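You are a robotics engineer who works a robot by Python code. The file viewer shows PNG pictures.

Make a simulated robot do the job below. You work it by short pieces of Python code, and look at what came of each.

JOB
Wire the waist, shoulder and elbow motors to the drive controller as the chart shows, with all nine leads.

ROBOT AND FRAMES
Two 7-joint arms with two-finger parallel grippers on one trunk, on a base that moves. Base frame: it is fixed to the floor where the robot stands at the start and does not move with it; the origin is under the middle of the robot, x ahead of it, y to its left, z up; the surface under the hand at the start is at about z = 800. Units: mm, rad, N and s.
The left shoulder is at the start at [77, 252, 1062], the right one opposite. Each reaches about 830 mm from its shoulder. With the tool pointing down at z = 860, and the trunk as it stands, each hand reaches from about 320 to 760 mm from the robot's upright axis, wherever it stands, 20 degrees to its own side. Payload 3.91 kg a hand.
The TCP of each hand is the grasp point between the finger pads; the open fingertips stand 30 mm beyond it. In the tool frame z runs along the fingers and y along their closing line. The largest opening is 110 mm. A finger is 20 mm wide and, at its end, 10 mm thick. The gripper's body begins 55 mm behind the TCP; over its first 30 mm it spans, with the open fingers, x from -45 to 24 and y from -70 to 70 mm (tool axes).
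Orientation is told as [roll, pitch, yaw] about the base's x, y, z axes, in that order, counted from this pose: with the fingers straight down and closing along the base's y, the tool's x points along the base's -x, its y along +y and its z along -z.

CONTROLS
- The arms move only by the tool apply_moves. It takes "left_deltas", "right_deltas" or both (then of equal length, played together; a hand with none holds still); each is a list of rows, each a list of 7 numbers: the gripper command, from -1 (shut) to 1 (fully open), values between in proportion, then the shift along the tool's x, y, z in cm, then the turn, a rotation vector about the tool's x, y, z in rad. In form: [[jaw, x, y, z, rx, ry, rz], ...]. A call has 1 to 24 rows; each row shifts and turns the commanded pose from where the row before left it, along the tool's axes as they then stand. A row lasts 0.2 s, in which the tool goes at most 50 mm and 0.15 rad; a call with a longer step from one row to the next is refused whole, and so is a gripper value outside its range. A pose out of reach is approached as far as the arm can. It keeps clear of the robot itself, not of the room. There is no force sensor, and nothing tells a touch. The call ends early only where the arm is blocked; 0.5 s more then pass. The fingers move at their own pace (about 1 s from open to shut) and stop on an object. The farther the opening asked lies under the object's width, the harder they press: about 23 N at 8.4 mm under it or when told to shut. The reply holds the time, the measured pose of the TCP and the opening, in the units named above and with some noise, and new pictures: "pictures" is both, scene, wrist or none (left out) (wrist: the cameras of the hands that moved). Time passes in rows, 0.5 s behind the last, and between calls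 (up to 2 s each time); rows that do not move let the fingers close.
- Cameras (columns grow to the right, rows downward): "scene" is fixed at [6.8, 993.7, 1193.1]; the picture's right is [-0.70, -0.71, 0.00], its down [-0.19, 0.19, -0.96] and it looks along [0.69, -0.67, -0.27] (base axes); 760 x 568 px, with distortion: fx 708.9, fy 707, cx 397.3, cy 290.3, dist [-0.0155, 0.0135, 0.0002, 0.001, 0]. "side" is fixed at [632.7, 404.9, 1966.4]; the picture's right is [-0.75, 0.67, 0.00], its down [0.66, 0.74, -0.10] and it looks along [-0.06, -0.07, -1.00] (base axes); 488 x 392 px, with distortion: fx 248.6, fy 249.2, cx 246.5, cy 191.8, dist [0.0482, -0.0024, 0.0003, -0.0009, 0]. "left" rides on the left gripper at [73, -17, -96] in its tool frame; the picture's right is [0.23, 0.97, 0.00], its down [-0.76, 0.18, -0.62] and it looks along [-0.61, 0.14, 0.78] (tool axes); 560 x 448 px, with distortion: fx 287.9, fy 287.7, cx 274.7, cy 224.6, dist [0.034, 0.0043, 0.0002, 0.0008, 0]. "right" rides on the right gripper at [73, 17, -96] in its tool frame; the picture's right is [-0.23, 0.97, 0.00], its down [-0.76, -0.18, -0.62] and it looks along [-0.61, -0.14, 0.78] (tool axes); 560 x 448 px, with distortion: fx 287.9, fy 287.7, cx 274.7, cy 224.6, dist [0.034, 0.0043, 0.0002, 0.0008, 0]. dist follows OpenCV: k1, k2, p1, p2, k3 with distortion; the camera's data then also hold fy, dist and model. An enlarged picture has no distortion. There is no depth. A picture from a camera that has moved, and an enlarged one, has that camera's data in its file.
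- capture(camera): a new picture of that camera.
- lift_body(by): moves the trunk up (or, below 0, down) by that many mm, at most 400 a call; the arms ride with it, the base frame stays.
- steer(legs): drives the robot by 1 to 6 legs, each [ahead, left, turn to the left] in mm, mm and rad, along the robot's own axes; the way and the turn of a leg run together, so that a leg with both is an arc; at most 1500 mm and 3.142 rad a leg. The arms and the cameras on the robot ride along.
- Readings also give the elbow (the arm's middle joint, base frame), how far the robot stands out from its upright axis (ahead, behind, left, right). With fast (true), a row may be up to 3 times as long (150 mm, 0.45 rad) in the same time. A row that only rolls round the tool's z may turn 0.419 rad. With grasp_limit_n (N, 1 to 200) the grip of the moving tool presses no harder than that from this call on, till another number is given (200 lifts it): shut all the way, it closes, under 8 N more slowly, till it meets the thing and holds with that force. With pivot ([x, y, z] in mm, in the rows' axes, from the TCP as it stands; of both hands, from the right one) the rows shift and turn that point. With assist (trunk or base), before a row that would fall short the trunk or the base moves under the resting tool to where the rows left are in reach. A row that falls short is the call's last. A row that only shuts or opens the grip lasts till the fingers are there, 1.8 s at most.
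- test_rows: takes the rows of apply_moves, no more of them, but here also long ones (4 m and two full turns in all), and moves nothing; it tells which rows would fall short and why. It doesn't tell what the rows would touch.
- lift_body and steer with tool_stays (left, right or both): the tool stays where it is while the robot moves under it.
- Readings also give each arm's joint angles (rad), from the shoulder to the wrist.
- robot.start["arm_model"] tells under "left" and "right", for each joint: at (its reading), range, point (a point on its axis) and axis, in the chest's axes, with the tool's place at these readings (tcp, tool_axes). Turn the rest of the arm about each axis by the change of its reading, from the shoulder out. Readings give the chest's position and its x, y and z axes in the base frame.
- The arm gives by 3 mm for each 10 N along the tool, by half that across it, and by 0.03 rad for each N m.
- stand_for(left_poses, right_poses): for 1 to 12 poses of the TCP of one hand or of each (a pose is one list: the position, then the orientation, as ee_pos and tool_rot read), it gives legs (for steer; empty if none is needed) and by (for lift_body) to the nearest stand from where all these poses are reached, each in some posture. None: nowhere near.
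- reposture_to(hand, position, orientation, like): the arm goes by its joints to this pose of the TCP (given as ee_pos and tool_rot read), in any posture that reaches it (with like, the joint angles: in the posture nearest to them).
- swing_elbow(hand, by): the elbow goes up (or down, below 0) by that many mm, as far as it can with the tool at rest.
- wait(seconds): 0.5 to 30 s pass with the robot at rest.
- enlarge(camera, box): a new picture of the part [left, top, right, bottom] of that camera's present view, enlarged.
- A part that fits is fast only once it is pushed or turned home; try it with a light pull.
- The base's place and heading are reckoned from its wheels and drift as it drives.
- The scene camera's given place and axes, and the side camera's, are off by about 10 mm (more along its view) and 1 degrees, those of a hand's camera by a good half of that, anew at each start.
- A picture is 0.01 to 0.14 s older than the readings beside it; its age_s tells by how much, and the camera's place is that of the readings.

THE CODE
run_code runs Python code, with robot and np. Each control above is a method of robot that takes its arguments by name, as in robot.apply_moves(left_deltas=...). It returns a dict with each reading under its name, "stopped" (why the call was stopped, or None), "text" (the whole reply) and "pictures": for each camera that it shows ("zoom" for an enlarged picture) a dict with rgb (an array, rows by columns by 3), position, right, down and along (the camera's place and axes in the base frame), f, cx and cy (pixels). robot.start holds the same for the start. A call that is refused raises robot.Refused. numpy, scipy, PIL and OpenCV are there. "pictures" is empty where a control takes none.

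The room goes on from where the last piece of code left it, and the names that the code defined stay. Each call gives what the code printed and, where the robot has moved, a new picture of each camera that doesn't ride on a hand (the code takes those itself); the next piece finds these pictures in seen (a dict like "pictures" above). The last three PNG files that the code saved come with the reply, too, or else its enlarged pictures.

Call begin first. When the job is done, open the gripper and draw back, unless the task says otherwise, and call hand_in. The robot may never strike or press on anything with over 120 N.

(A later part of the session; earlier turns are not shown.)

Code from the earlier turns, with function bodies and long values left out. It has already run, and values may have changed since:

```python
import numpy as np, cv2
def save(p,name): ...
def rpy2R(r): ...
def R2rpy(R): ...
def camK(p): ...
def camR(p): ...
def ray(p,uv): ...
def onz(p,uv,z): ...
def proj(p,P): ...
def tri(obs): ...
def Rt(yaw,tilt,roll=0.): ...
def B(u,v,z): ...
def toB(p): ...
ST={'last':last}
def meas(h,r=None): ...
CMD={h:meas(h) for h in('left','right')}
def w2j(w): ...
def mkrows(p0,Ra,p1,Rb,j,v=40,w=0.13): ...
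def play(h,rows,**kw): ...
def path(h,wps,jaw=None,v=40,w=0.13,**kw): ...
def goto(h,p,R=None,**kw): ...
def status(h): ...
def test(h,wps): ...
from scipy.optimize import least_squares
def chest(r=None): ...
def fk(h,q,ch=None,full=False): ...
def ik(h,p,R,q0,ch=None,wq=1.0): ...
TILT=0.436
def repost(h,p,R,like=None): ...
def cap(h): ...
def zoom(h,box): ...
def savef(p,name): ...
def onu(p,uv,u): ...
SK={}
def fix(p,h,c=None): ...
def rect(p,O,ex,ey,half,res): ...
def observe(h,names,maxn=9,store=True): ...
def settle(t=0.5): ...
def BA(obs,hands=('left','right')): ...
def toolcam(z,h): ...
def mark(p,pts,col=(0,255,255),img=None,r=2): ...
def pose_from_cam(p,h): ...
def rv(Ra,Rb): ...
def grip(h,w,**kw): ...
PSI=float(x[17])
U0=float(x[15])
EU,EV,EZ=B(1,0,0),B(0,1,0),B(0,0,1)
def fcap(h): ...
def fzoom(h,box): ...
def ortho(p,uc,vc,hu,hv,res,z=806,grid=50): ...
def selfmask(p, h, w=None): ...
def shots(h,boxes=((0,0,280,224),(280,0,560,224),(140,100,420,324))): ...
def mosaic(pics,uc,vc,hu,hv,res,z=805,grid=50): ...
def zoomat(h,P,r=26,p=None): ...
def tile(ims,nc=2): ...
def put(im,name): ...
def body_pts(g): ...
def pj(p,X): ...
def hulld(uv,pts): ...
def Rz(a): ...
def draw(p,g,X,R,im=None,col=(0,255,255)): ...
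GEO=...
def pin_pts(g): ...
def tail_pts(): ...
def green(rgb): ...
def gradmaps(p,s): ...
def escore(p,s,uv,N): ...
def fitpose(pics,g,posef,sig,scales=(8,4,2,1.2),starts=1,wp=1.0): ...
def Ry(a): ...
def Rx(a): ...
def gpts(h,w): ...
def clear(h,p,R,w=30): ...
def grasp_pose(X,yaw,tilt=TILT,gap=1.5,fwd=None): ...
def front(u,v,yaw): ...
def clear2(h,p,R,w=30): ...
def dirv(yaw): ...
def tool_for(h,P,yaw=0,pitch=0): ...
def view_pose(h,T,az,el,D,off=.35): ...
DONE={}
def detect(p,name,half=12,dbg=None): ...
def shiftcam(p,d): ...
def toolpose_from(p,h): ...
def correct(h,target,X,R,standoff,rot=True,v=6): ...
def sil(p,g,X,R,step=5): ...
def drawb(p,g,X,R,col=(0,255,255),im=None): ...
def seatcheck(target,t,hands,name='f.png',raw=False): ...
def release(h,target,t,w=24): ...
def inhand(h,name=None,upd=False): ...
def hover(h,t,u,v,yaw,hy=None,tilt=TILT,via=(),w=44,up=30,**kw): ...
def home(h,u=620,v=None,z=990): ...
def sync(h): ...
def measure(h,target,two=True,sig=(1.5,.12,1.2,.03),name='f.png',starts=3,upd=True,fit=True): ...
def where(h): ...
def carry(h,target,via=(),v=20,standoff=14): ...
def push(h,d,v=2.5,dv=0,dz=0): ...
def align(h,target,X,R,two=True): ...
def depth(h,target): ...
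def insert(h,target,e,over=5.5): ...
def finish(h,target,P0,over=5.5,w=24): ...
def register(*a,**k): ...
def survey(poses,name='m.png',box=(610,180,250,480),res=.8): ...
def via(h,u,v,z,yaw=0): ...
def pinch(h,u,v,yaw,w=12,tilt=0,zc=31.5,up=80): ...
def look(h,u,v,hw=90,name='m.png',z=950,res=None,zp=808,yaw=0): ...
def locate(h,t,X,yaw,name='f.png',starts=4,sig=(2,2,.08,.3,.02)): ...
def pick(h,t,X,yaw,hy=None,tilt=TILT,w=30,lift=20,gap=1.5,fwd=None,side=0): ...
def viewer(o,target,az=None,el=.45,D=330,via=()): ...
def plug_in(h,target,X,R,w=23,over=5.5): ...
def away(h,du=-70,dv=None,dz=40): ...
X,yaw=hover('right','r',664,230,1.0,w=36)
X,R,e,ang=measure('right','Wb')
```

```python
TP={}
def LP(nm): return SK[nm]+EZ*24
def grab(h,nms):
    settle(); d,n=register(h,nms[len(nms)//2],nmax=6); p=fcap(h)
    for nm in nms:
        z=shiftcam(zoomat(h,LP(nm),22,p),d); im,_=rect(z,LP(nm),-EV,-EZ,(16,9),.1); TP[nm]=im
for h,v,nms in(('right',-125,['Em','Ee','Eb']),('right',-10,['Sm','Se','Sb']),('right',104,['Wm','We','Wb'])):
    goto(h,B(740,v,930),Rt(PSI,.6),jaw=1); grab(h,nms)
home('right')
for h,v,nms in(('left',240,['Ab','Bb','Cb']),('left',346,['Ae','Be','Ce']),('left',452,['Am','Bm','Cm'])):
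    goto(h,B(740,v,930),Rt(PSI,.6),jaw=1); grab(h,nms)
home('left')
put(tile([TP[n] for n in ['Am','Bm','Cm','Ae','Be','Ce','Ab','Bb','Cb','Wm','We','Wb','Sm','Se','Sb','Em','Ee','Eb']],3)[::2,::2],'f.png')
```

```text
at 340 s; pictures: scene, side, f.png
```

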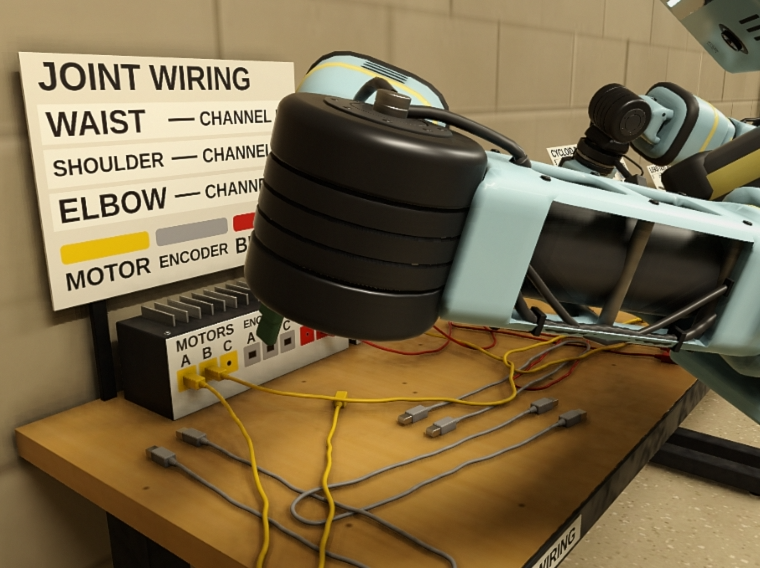

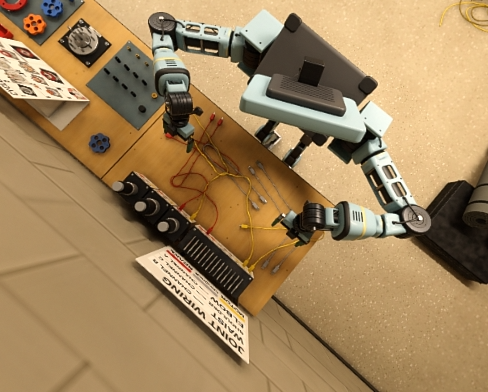

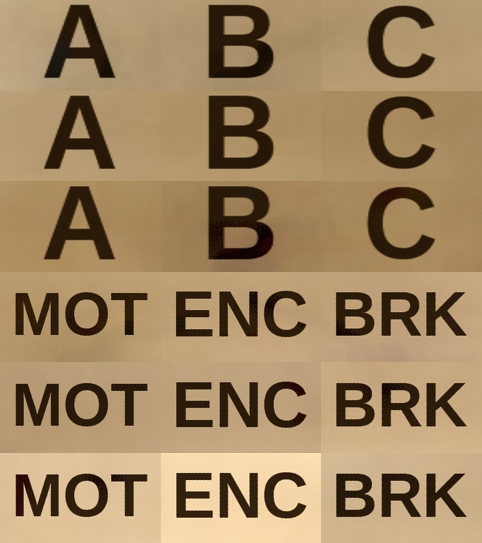

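```python
def detlabel(p,nm,sr=5):
    T=TP[nm] if nm[0] in 'WSE' else TP[nm][:,60:261]; hx=(T.shape[1]-1)/20
    im,P=rect(p,LP(nm),-EV,-EZ,(hx+sr,9+sr),.1)
    g=lambda a: cv2.GaussianBlur(a.astype(np.float32).mean(2),(0,0),2.5)
    r=cv2.matchTemplate(g(im),g(T),cv2.TM_CCOEFF_NORMED); iy,ix=np.unravel_index(r.argmax(),r.shape)
    if r.max()<.9 or min(ix,iy)<1 or ix>r.shape[1]-2 or iy>r.shape[0]-2: return None
    if green(im)[iy:iy+T.shape[0],ix:ix+T.shape[1]].mean()>.02: return None
    sub=lambda a,b,c:(a-c)/(2*(a-2*b+c))
    fx=ix+sub(*r[iy,ix-1:ix+2]);fy=iy+sub(*r[iy-1:iy+2,ix])
    X=LP(nm)+(fx*.1-sr)*(-EV)+(fy*.1-sr)*(-EZ); return proj(p,X)[0],X,r.max()
def features(h,target,zs=(),nmax=4,half=12,sr=5,ncand=9):
    p=fcap(h); obs=[]; gm=green(p['rgb'])
    cand=[(np.linalg.norm(SK[n]-SK[target]),n,0) for n in SK if n not in DONE]+[(np.linalg.norm(SK[n]-SK[target])+30,n,1) for n in SK]
    tries=0
    for _,nm,lab in sorted(cand):
        if len(obs)>=nmax or tries>=ncand: break
        P=LP(nm) if lab else SK[nm]; det=(lambda z:detlabel(z,nm,sr)) if lab else (lambda z:detect(z,nm,half)); d=None
        for z in zs:
            uv=proj(z,P)[0]
            if 30<uv[0]<530 and 30<uv[1]<415:
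                d=det(z)
                if d is not None: break
        if d is None:
            uv=proj(p,P)[0]
            if not(20<uv[0]<540 and 20<uv[1]<300) or (P-p['position'])@p['along']<50: continue
            if gm[int(uv[1])-2:int(uv[1])+3,int(uv[0])-2:int(uv[0])+3].all(): continue
            z=zoomat(h,P,(17+sr) if lab else half+6,p); d=det(z); tries+=1
        if d is not None: obs.append((nm+('L' if lab else ''),z,d[0],P))
    return obs
def register(h,target,zs=(),nmax=4,st=.7,sr=.0016,half=12,verbose=False):
    obs=features(h,target,zs,nmax,half,ncand=12)
    def f(x):
        o=[]
        for nm,z,uv,P in obs:
            q=shiftcam(z,x); o+=list((pj(q,P[None])[0]-uv)/z['f']*np.linalg.norm(P-z['position'])/(.04 if nm==target else .08))
        return np.r_[o,x[:3]/st,x[3:]/sr]
    s=least_squares(f,np.zeros(6),x_scale=[1,1,1,.003,.003,.003],loss='soft_l1',f_scale=3)
    rs=np.abs(s.fun[:-6]).max()*.08 if obs else 0
    if verbose or len(obs)<3 or np.abs(s.x[:3]).max()>2.2 or rs>.25: print(' reg',h,[o[0] for o in obs],'dt',toB(s.x[:3]),'dr',s.x[3:]*1000,'res',round(rs,2))
    return s.x,len(obs)
def rebase(views):
    global PSI,U0,EU,EV
    V=[]
    for h,target,pose in views:
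        if pose is not None: goto(h,*pose)
        settle(); V.append(features(h,target,nmax=7,half=16,sr=12,ncand=12))
    c=np.mean([o[3] for v in V for o in v],0)
    def T(P,x): return c+Rz(x[2])@(P-c)+[x[0],x[1],0]
    def f(x):
        o=[]
        for i,v in enumerate(V):
            d=x[3+6*i:][:6]
            for nm,z,uv,P in v: o+=list((pj(shiftcam(z,d),T(P,x)[None])[0]-uv)/z['f']*np.linalg.norm(P-z['position'])/.08)
            o+=list(d[:3]/.55)+list(d[3:]/.0014)
        return np.r_[o,x[:2]/20,x[2]/.03]
    s=least_squares(f,np.zeros(3+6*len(V)),x_scale='jac',loss='soft_l1',f_scale=3); x=s.x
    print('rebase',[len(v) for v in V],np.round(x[:3],4).tolist(),'max res',np.abs(s.fun).max().round(1))
    for n in SK: SK[n]=T(SK[n],x)
    PSI=float(PSI+x[2]); EU,EV=B(1,0,0),B(0,1,0); U0=float(SK['Wm']@EU); print('PSI',round(PSI,4),'Wm',toB(SK['Wm']))
def drive(a,l,stay=None):
    kw={} if stay is None else {'tool_stays':stay}
    r=robot.steer(legs=[[a,l,0]],**kw); ST['last']=r; print('base',r['robot x, y, heading'],r['stopped'])
    for h in('left','right'): sync(h)
drive(15,150)
rebase([('right','Sm',(B(720,30,960),Rt(PSI,.55))),('left','Ae',(B(720,380,960),Rt(PSI,.55))),('right','Ee',(B(720,-100,960),Rt(PSI,.55)))])
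for h,n in(('right','Ee'),('left','Ae')): register(h,n,nmax=6,verbose=True)
status('left');status('right')
```

```text
base [84.9, 347.9, 0.121] None
rebase [7, 7, 7] [0.5475, -2.2524, -0.0005] max res 2.0
PSI 0.1329 Wm [847.9  138.74 850.59]
 reg right ['Ee', 'EeL', 'Em', 'Eb', 'EmL', 'EbL'] dt [ 0.33 -0.22  0.19] dr [ 0.15 -0.81 -0.08] res 0.04
 reg left ['Ae', 'AeL', 'Be', 'Cm', 'BeL', 'Ce'] dt [-0.39 -0.47 -0.5 ] dr [ 1.08  0.77 -0.73] res 0.06
left uvz [718.03 380.3  959.7 ] err [-1.78 -0.06 -0.3 ] rot err [0.0036, -0.0015, 0.0007] w 109.6 q [2.445, 0.349, -1.808, 1.719, 1.295, -1.306, 1.443] elb [ 512.67  670.48 1160.  ]
right uvz [719.83 -98.25 958.7 ] err [-0.22  1.38 -1.3 ] rot err [-0.0042, -0.0006, -0.001] w 109.9 q [2.105, 1.213, -1.388, 1.74, 1.312, -1.257, 0.541] elb [ 340.47 -221.37 1072.  ]
at 349 s; pictures: scene, side, 1417_zoom.png, 1418_zoom.png, 1419_zoom.png
```

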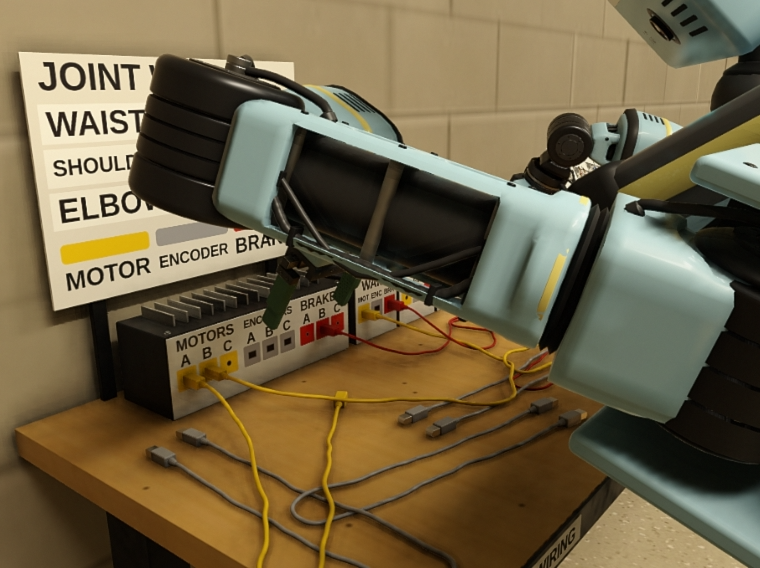

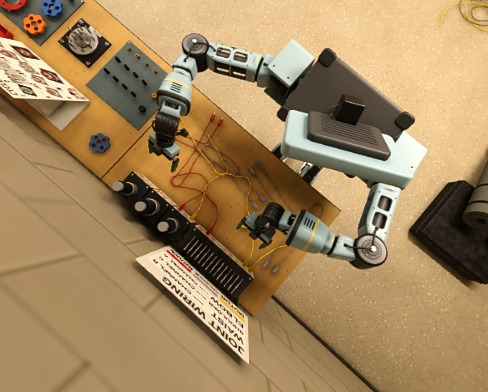

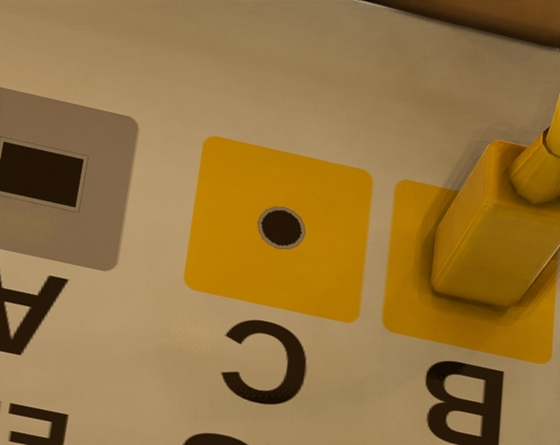

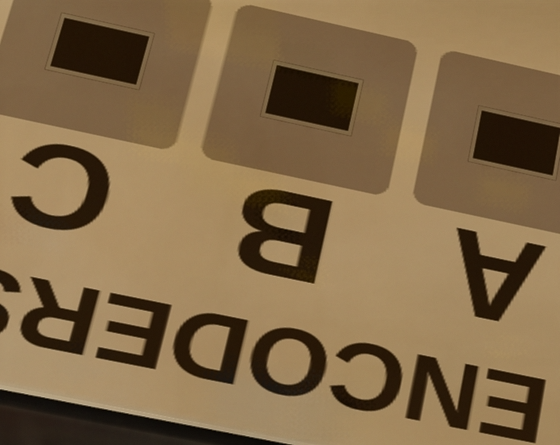

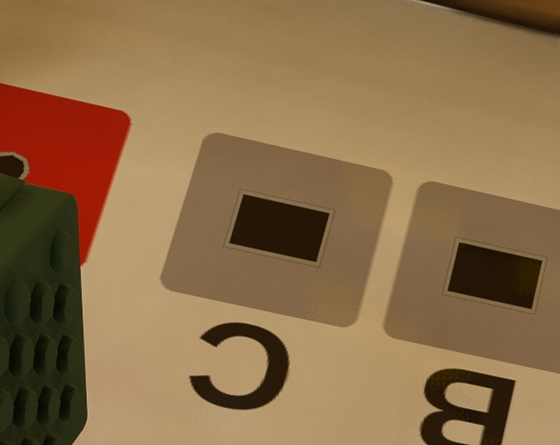

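```python
def home(h,u=620,v=None,z=1000):
    c=toB(chest()[0])[1]; v=(c-280 if h=='right' else c+320) if v is None else v
    goto(h,B(u,v,z),Rt(PSI,TILT))
home('left',600,720)
X,yaw=hover('right','y',718,339,-1.0,w=34,via=[(B(680,100,980),Rt(PSI-.4,TILT))]); assert ST['sc']>.55
pick('right','y',X,yaw,w=25,fwd=27,lift=12)
```

```text
right uvz [708.26 350.23 862.6 ] err [-2.59  0.1  -1.32] rot err [0.0025, -0.0014, 0.0024] w 33.4 q [2.176, -0.106, -1.716, 1.122, 1.321, -1.714, 2.204] elb [ 533.46  143.78 1067.8 ]
y plug front [726.58 327.35 807.67] yaw -0.974 d [1.017, 0.131, 0.026, 0.369, -0.005] score 0.6
err [ 0.29  0.17 -0.8 ] [-0.37 -0.2   0.38]
y width 13.9 13.9 Xt [-12.99   0.    36.17]
at 361 s; pictures: scene, side, f.png, f1.png
```

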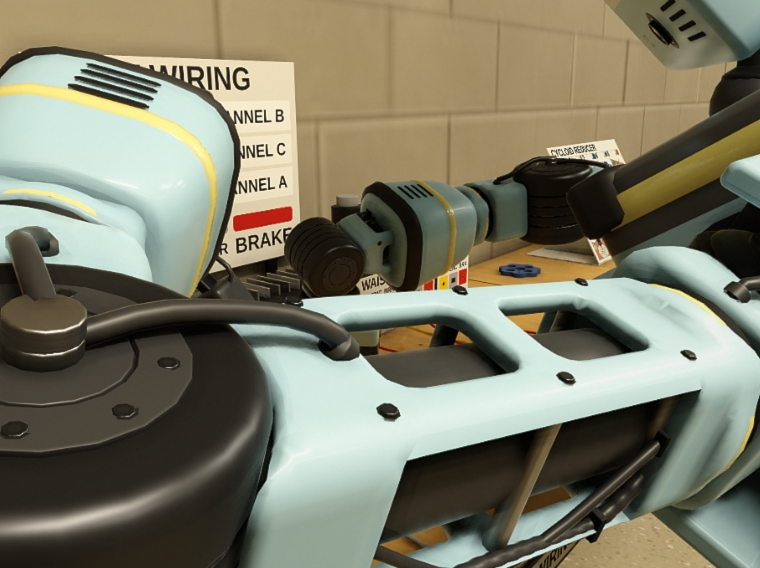

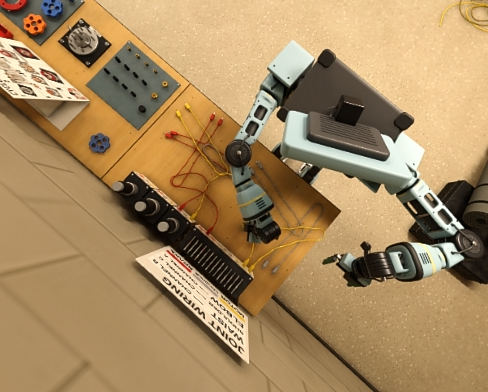

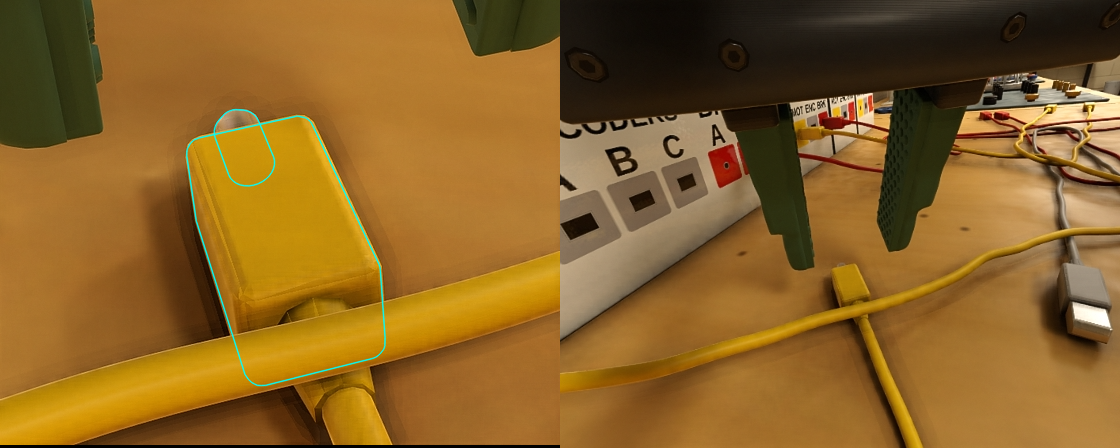

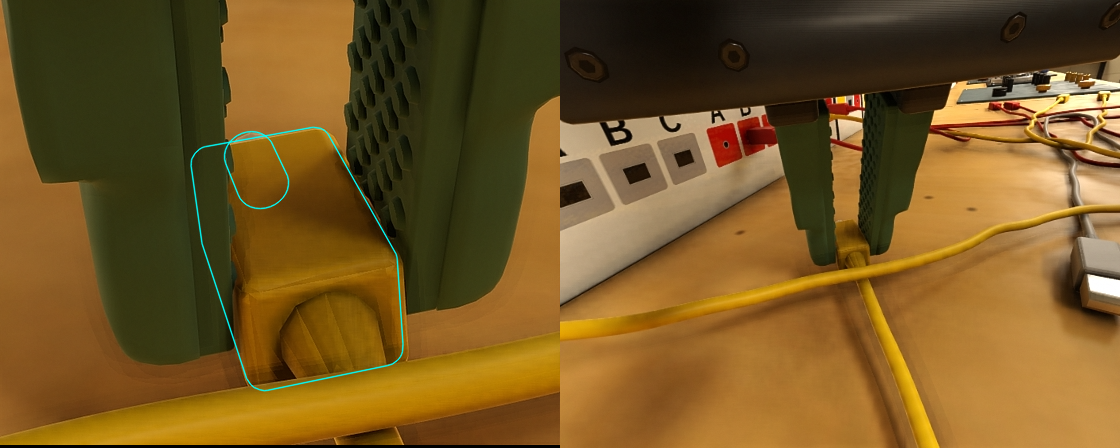

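```python
goto('left',B(560,560,1020),Rt(PSI-.5,.15))
path('right',[via('right',735,290,822,-1.2),via('right',730,220,840,-1.35)],v=12,w=.08); a=cap('left')['rgb'][::-1,::-1]
path('right',[via('right',725,160,870,-1.35),via('right',725,50,875,-1.3)],v=12,w=.08); b=cap('left')['rgb'][::-1,::-1]
put(tile([a,b]),'f.png'); status('right')
```

```text
right uvz [718.04  75.52 903.1 ] err [ 0.27 -0.54  0.8 ] rot err [0.0027, -0.0038, 0.0022] w 13.9 q [2.232, 0.576, -1.698, 1.545, 1.316, -1.775, 2.229] elb [ 492.53  -77.85 1094.6 ]
at 368 s; pictures: scene, side, f.png
```

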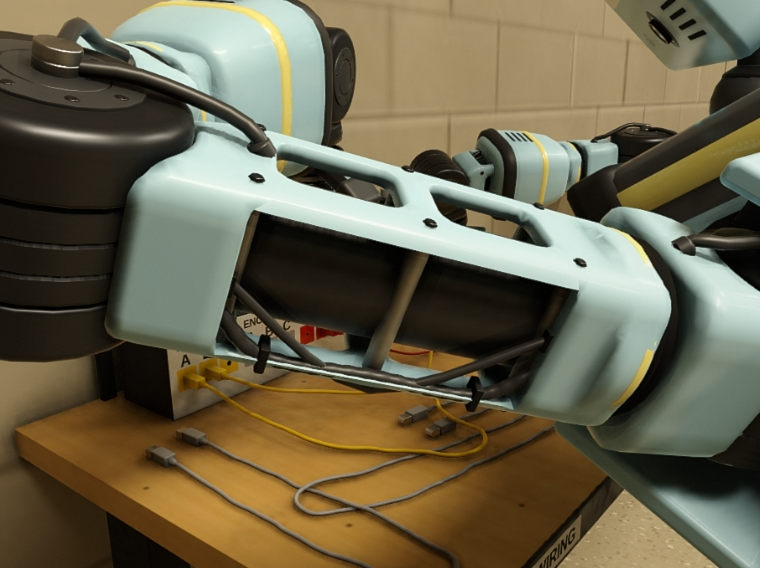

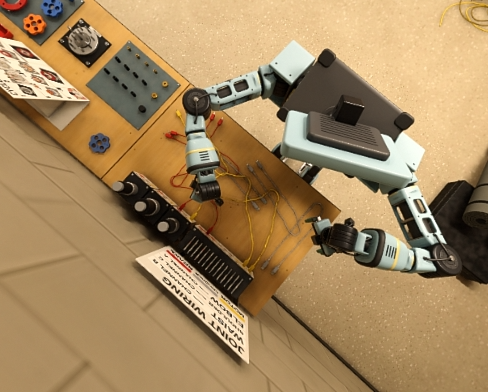

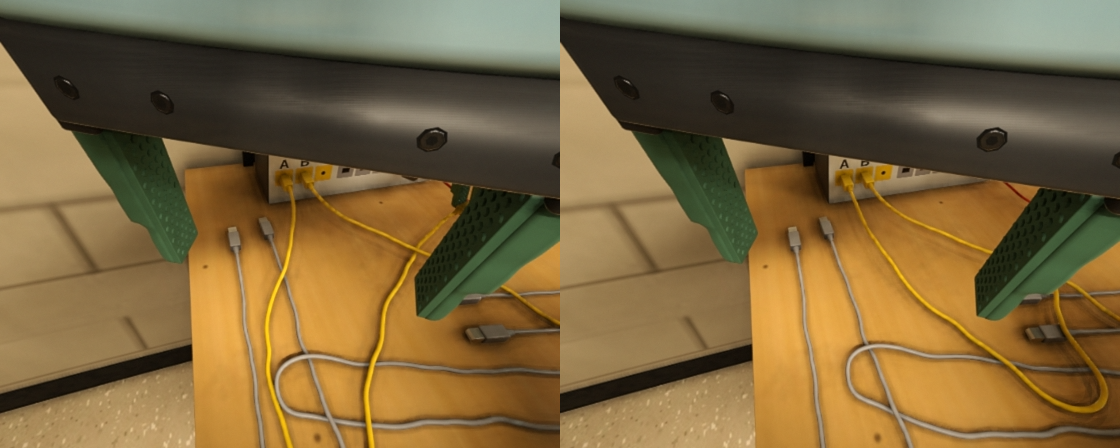

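```python
goto('left',B(560,400,1030),Rt(PSI-.4,.1))
path('right',[via('right',735,-20,872,-1.2)],v=12,w=.08); a=cap('left')['rgb'][::-1,::-1]
path('right',[via('right',770,-85,865,-.7)],v=10,w=.08); b=cap('left')['rgb'][::-1,::-1]
put(tile([a,b]),'f.png'); status('right')
```

```text
right uvz [748.96 -66.74 892.9 ] err [-0.35  0.84  0.6 ] rot err [-0.0024, -0.002, -0.0013] w 13.9 q [2.227, 0.925, -1.73, 1.566, 1.201, -1.398, 1.381] elb [ 421.19 -166.18 1089.7 ]
at 374 s; pictures: scene, side, f.png
```

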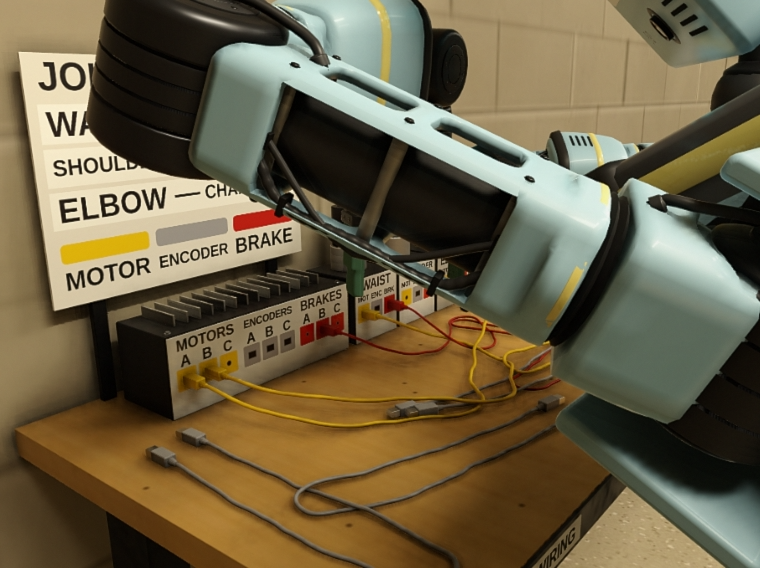

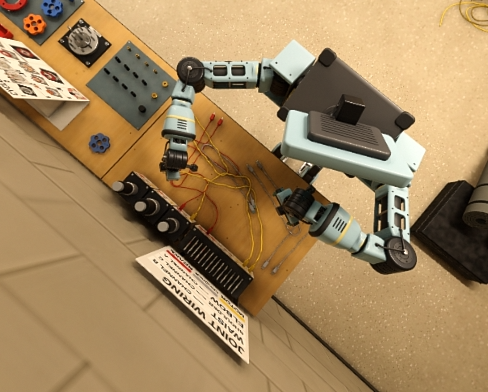

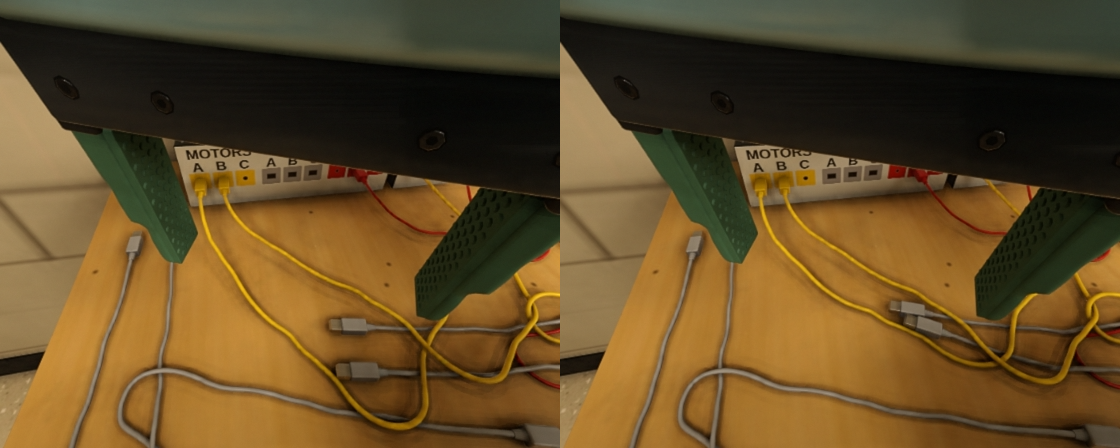

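```python
carry('right','Em',v=10)
viewer('left','Em',D=390,via=[(B(640,300,1030),Rt(PSI-.8,.5))])
X,R,e,ang=measure('right','Em'); status('right'); status('left')
```

```text
reg left ['Em', 'EmL', 'Ee', 'Sb'] dt [-0.28  0.39 -0.08] dr [ 0.99 -1.35 -0.91] res 0.3
tip-socket [-15.1    0.68   1.06] rpy [-0.002, -0.019, -0.0] d [-1.674, 0.123, 0.657, -0.019] score 0.45 Xt [-11.75   0.12  34.87] nreg 4
right uvz [797.6  -87.77 877.5 ] err [-0.25  0.83 -0.51] rot err [-0.0012, 0.0019, 0.0017] w 13.9 q [2.178, 0.935, -1.672, 1.321, 1.438, -1.11, 0.419] elb [ 421.06 -168.68 1065.6 ]
left uvz [ 766.38  132.21 1002.8 ] err [-1.33 -1.51  0.46] rot err [0.0019, 0.0002, 0.0018] w 0.0 q [2.224, -0.176, -1.424, 0.805, 1.714, -0.972, -0.246] elb [ 526.3   494.72 1093.4 ]
at 380 s; pictures: scene, side, f.png
```

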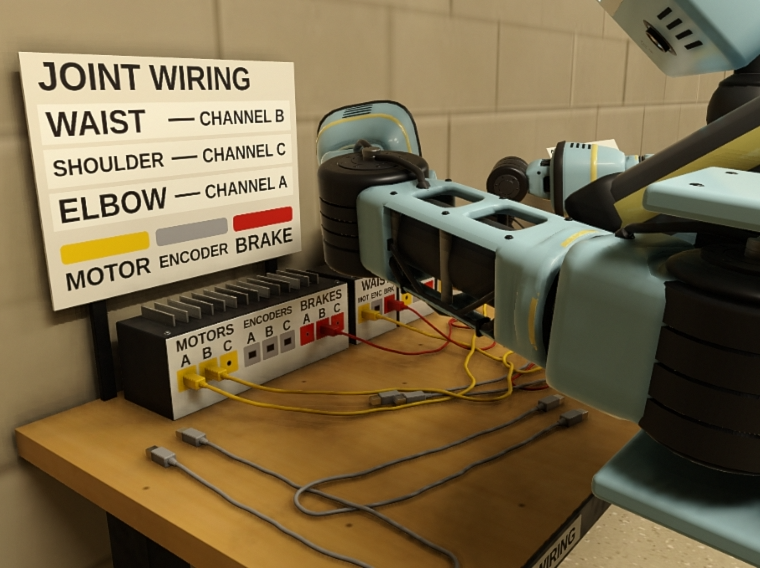

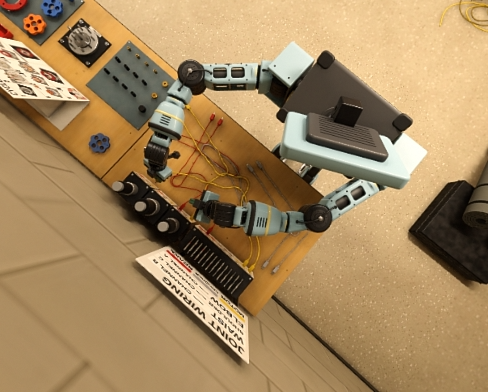

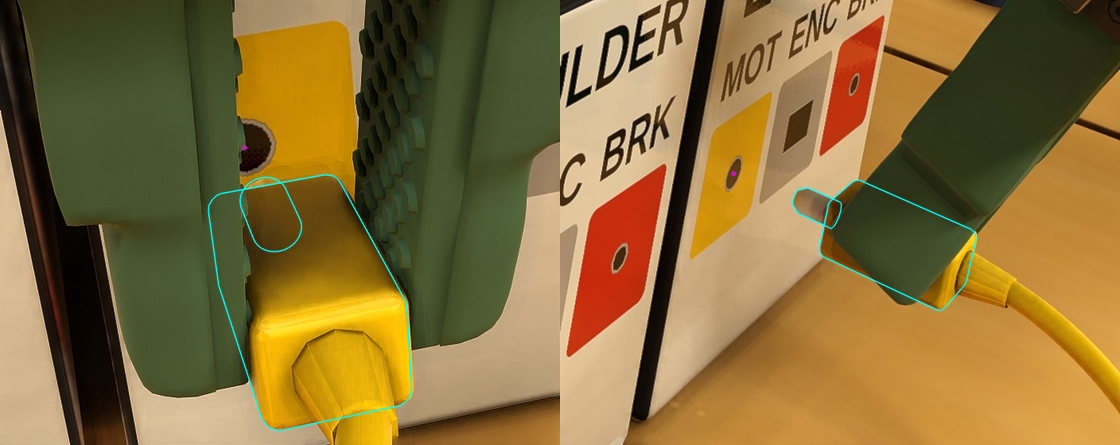

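```python
x=plug_in('right','Em',X,R)
away('left'); away('right'); goto('left',B(640,400,1020),Rt(PSI,0))
PICS=survey([('right',620,50),('right',490,-80),('left',640,380),('left',540,350),('left',540,560)])
```

```text
reg left ['Em', 'EmL', 'Ee', 'Sb'] dt [-0.25  0.49 -0.05] dr [ 0.77 -1.47 -0.69] res 0.33
tip-socket [-5.06  0.41 -0.11] rpy [0.002, 0.0, -0.001] d [0.002, 0.096, -0.095, -0.001] score 0.44 Xt [-11.71   0.1   34.95] nreg 4
tip-socket [2.46 0.11 0.13] rpy [0.0, 0.005, -0.002] d [0.0, 0.0, 0.0, 0.0] score 0 Xt [-11.71   0.1   34.95] nreg 4
tip-socket [9.22 0.08 0.02] rpy [0.002, 0.01, 0.0] d [0.0, 0.0, 0.0, 0.0] score 0 Xt [-11.71   0.1   34.95] nreg 4
Em front face - socket [0.736, 0.094, -0.085, 0.008, -0.002, -0.028] score 0.39
tip-socket [9.23 0.07 0.01] rpy [0.002, 0.01, 0.0] d [0.0, 0.0, 0.0, 0.0] score 0 Xt [-11.71   0.1   34.95] nreg 4
tip-socket [9.22 0.05 0.06] rpy [0.003, -0.002, 0.001] d [0.0, 0.0, 0.0, 0.0] score 0 Xt [-11.71   0.1   34.95] nreg 4
pull test: moved -0.01
Em front face - socket [-0.114, 0.084, -0.063, 0.014, -0.015, 0.038] score 0.75
at 407 s; pictures: scene, side, f3.png, m.png
```

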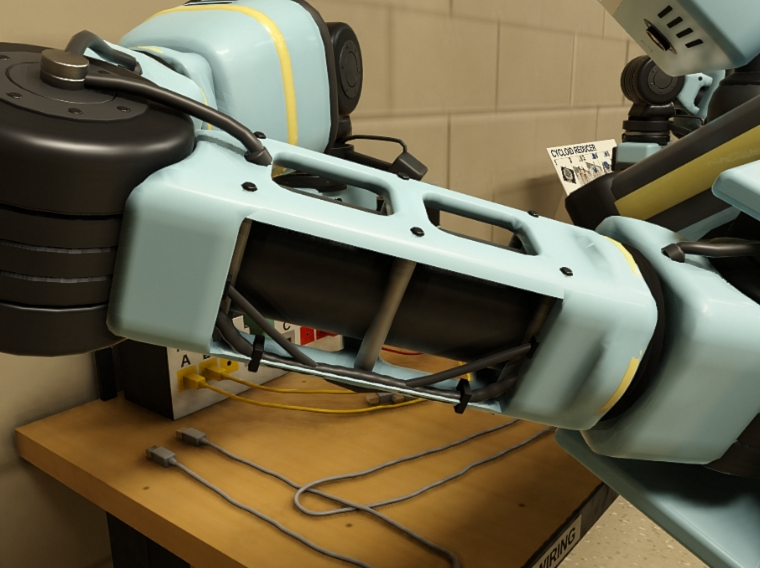

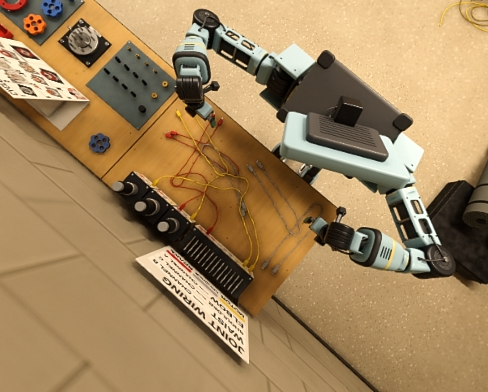

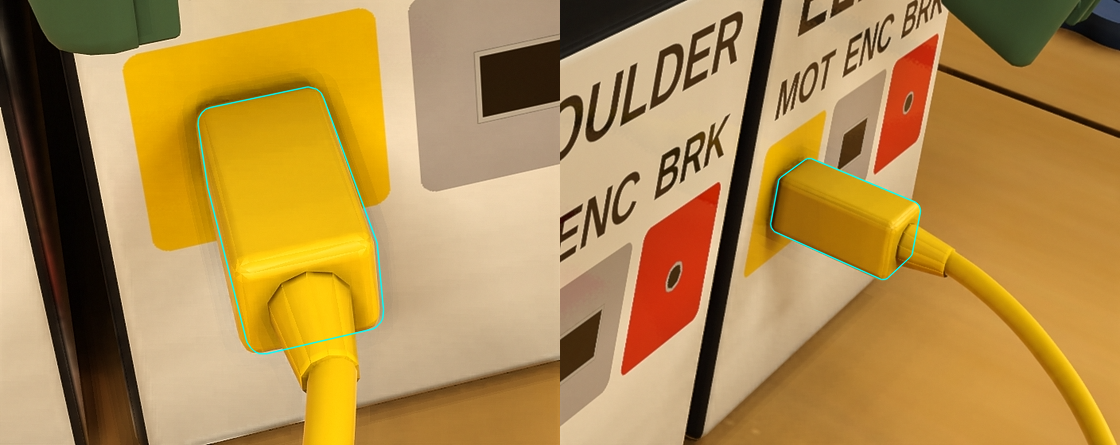

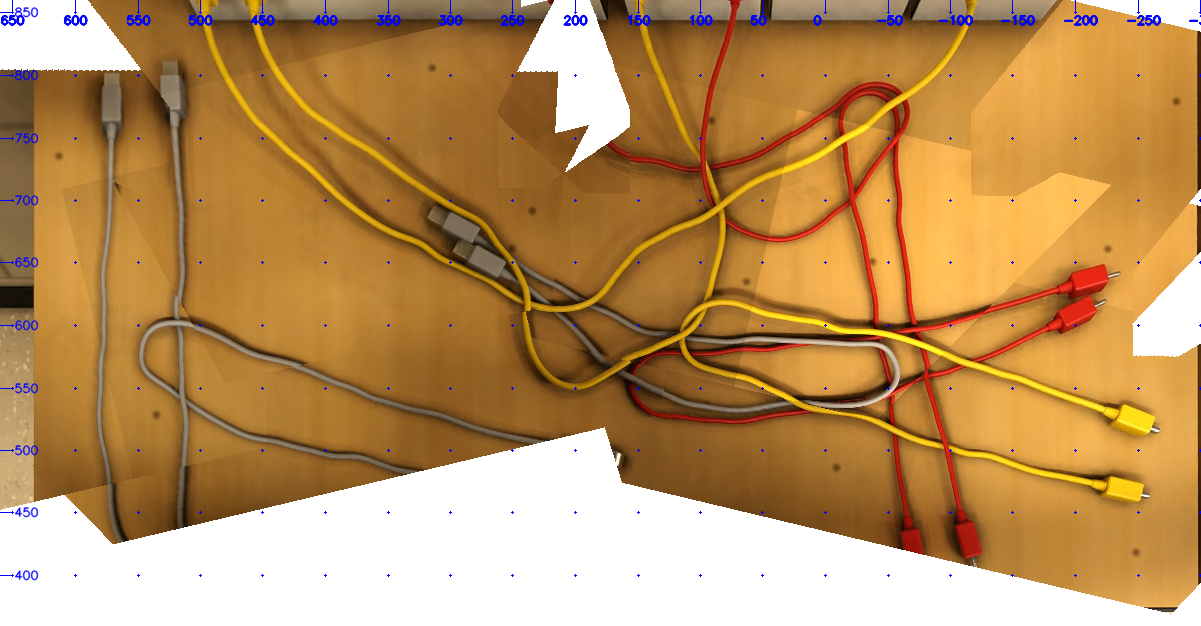

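```python
goto('left',B(640,400,980),Rt(PSI,0))
q=look('left',665,285,75,z=930)
put(q['rgb'][::-1,::-1],'f.png')
```

```text
at 411 s; pictures: scene, side, m.png, f.png
```

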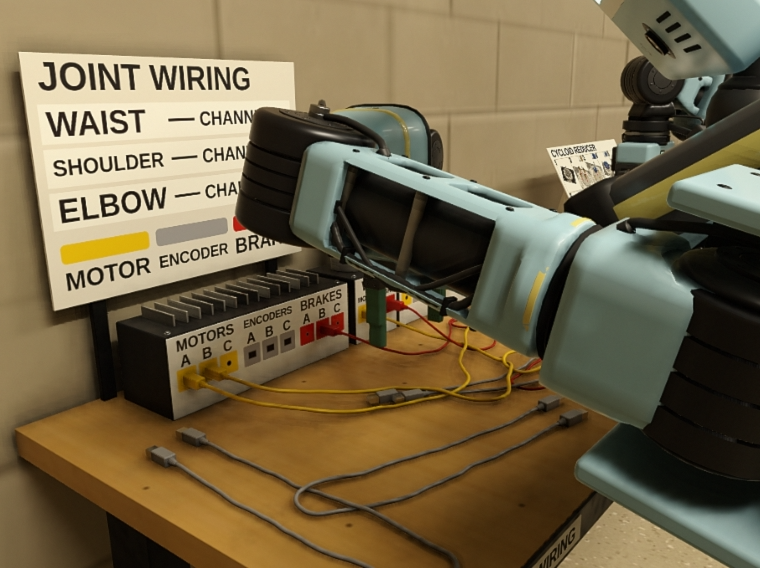

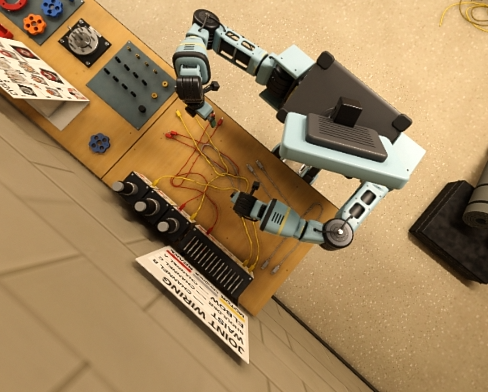

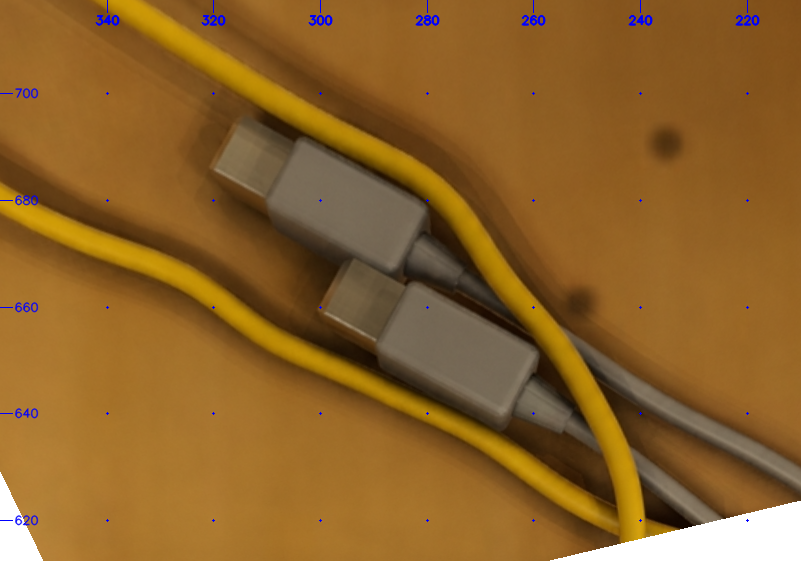

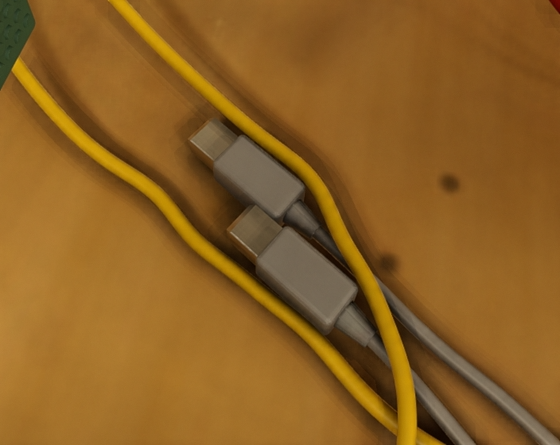

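```python
home('left',600,620)
q=look('right',600,200,100,z=980)
```

```text
at 416 s; pictures: scene, side, m.png
```

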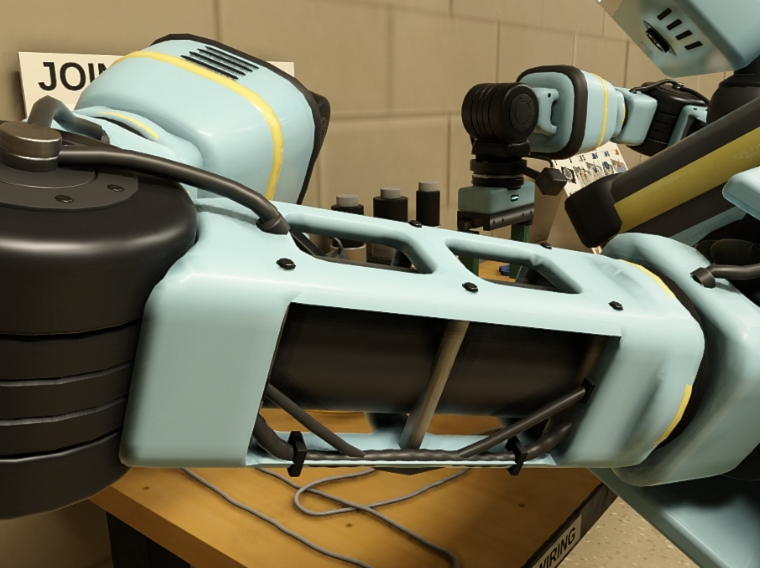

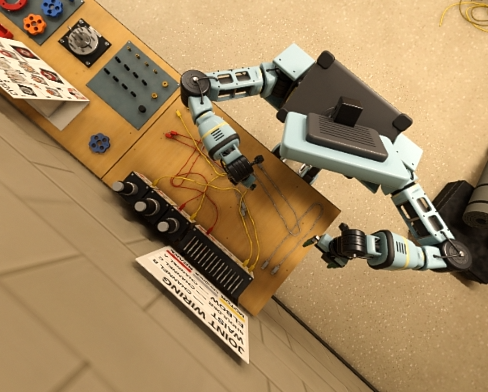

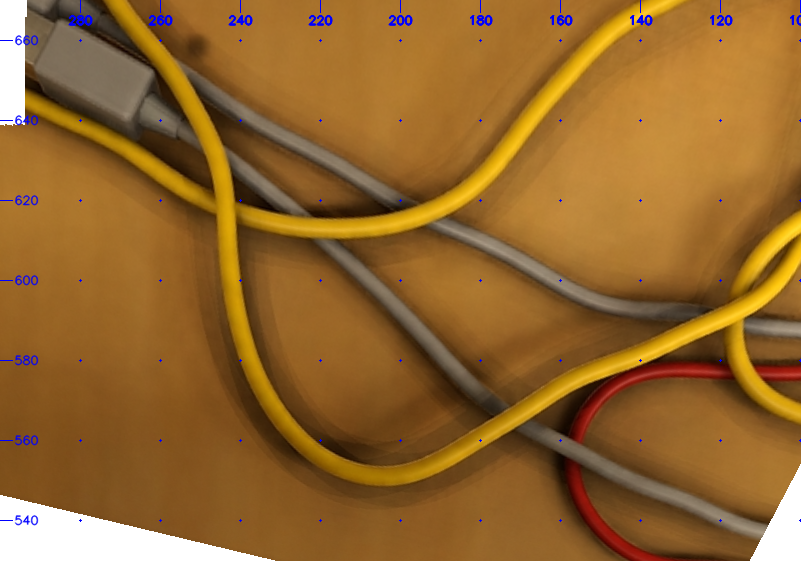

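```python
h='right'
pinch(h,587,240,.17,w=20)
assert 3<ST['last']['right_width']<6
path(h,[(B(600,235,875),None),(B(650,200,880),Rt(PSI+.6,0)),(B(690,185,865),Rt(PSI+.95,0)),(B(692,183,840),None)],v=10,w=.08)
grip(h,20); goto(h,CMD[h][0]+[0,0,60],v=12); goto(h,B(640,200,950),Rt(PSI+.3,0))
q=look('right',660,230,150,z=1020)
```

```text
err [ 0.94 -0.49  0.07]
width 4.0
at 430 s; pictures: scene, side, f0.png, m.png
```

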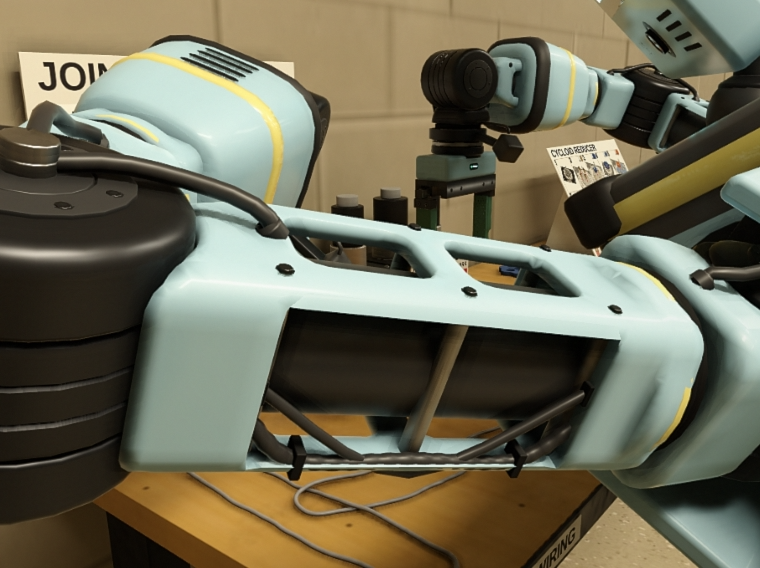

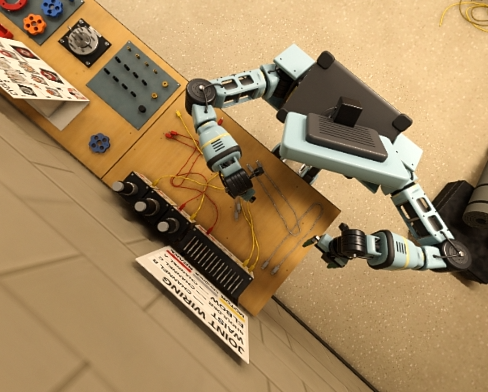

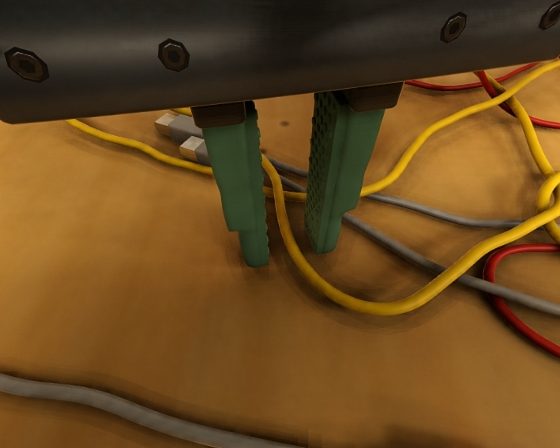

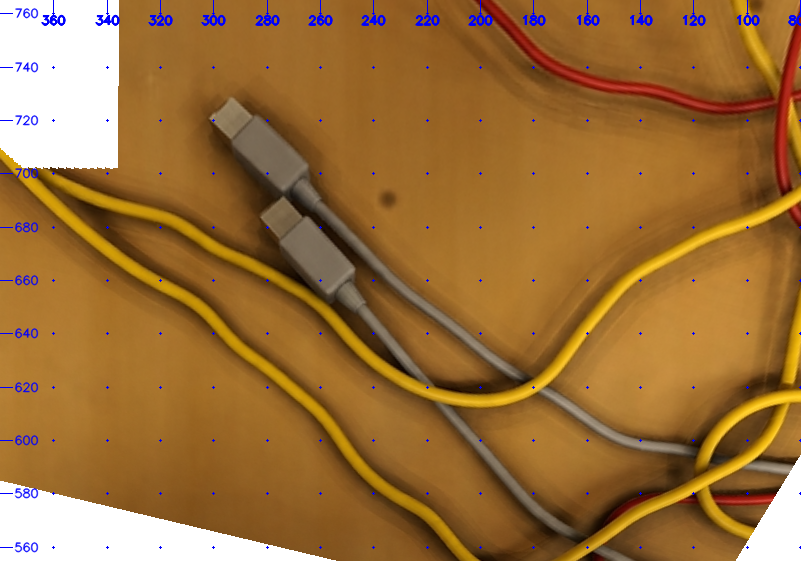

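```python
X,yaw=hover('right','g',707,279,.74,w=34); assert ST['sc']>.5
pick('right','g',X,yaw,w=26,fwd=26.8,lift=20)
```

```text
right uvz [696.65 267.95 863.  ] err [-0.58 -2.13 -0.92] rot err [0.001, -0.002, 0.0027] w 34.3 q [2.152, 0.522, -1.674, 1.752, 1.349, -1.093, 0.541] elb [ 503.23  -61.93 1064.9 ]
g plug front [714.38 287.65 807.59] yaw 0.801 d [-2.961, -0.787, 0.061, 0.291, 0.01] score 0.61
err [-1.73  0.02 -0.2 ] [ 0.04 -0.32 -0.25]
g width 14.3 14.3 Xt [-13.22   0.    35.57]
at 438 s; pictures: scene, side, f.png, f1.png
```

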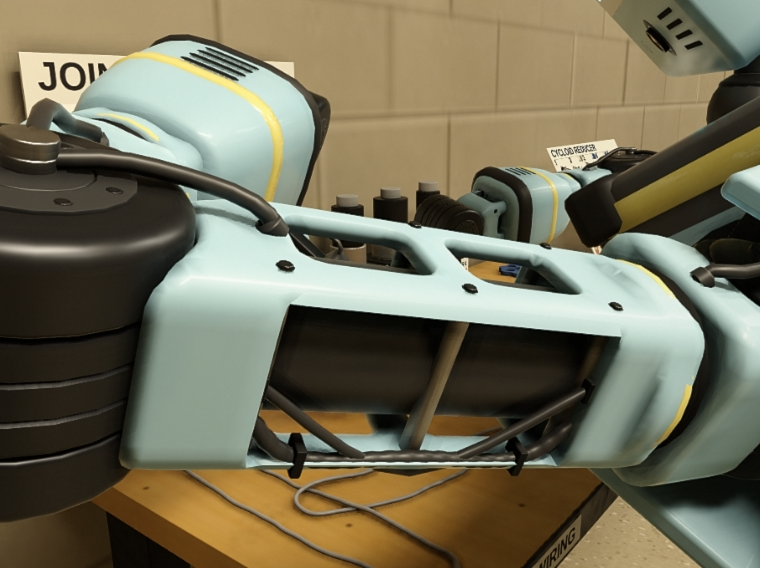

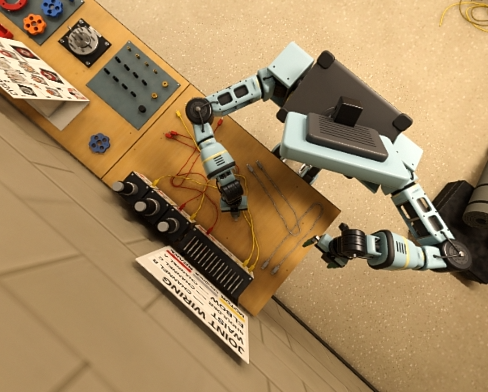

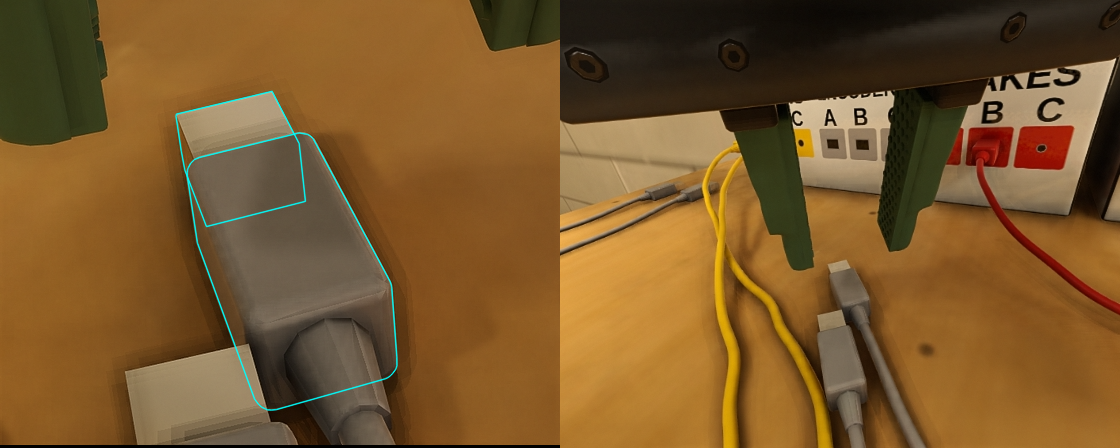

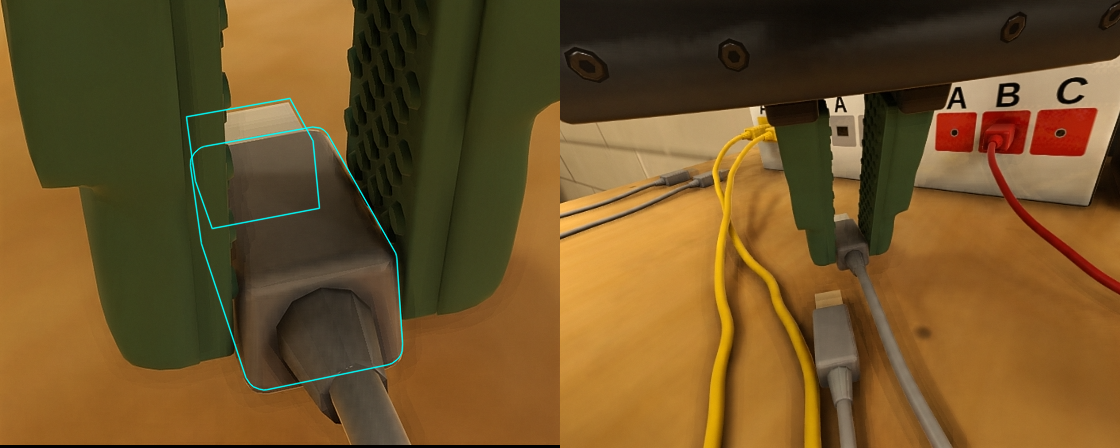

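```python
carry('right','Ce',via=[via('right',765,300,855,.4)],v=12)
viewer('left','Ce')
X,R,e,ang=measure('right','Ce'); status('right')
```

```text
reg left ['Ce', 'CeL', 'Be', 'Ab'] dt [0.07 0.33 0.29] dr [ 0.38 -1.8   0.45] res 0.27
tip-socket [-13.81  -1.96  -1.22] rpy [0.001, -0.022, -0.0] d [0.728, 0.054, -1.003, -0.02] score 0.3 Xt [-13.45   0.05  36.79] nreg 4
right uvz [792.34 306.   877.  ] err [-1.56 -1.59 -0.17] rot err [-0.0005, -0.0031, -0.0003] w 14.3 q [2.199, 0.157, -1.71, 1.232, 1.276, -1.265, 1.136] elb [ 536.71   54.16 1076.2 ]
at 444 s; pictures: scene, side, f.png
```

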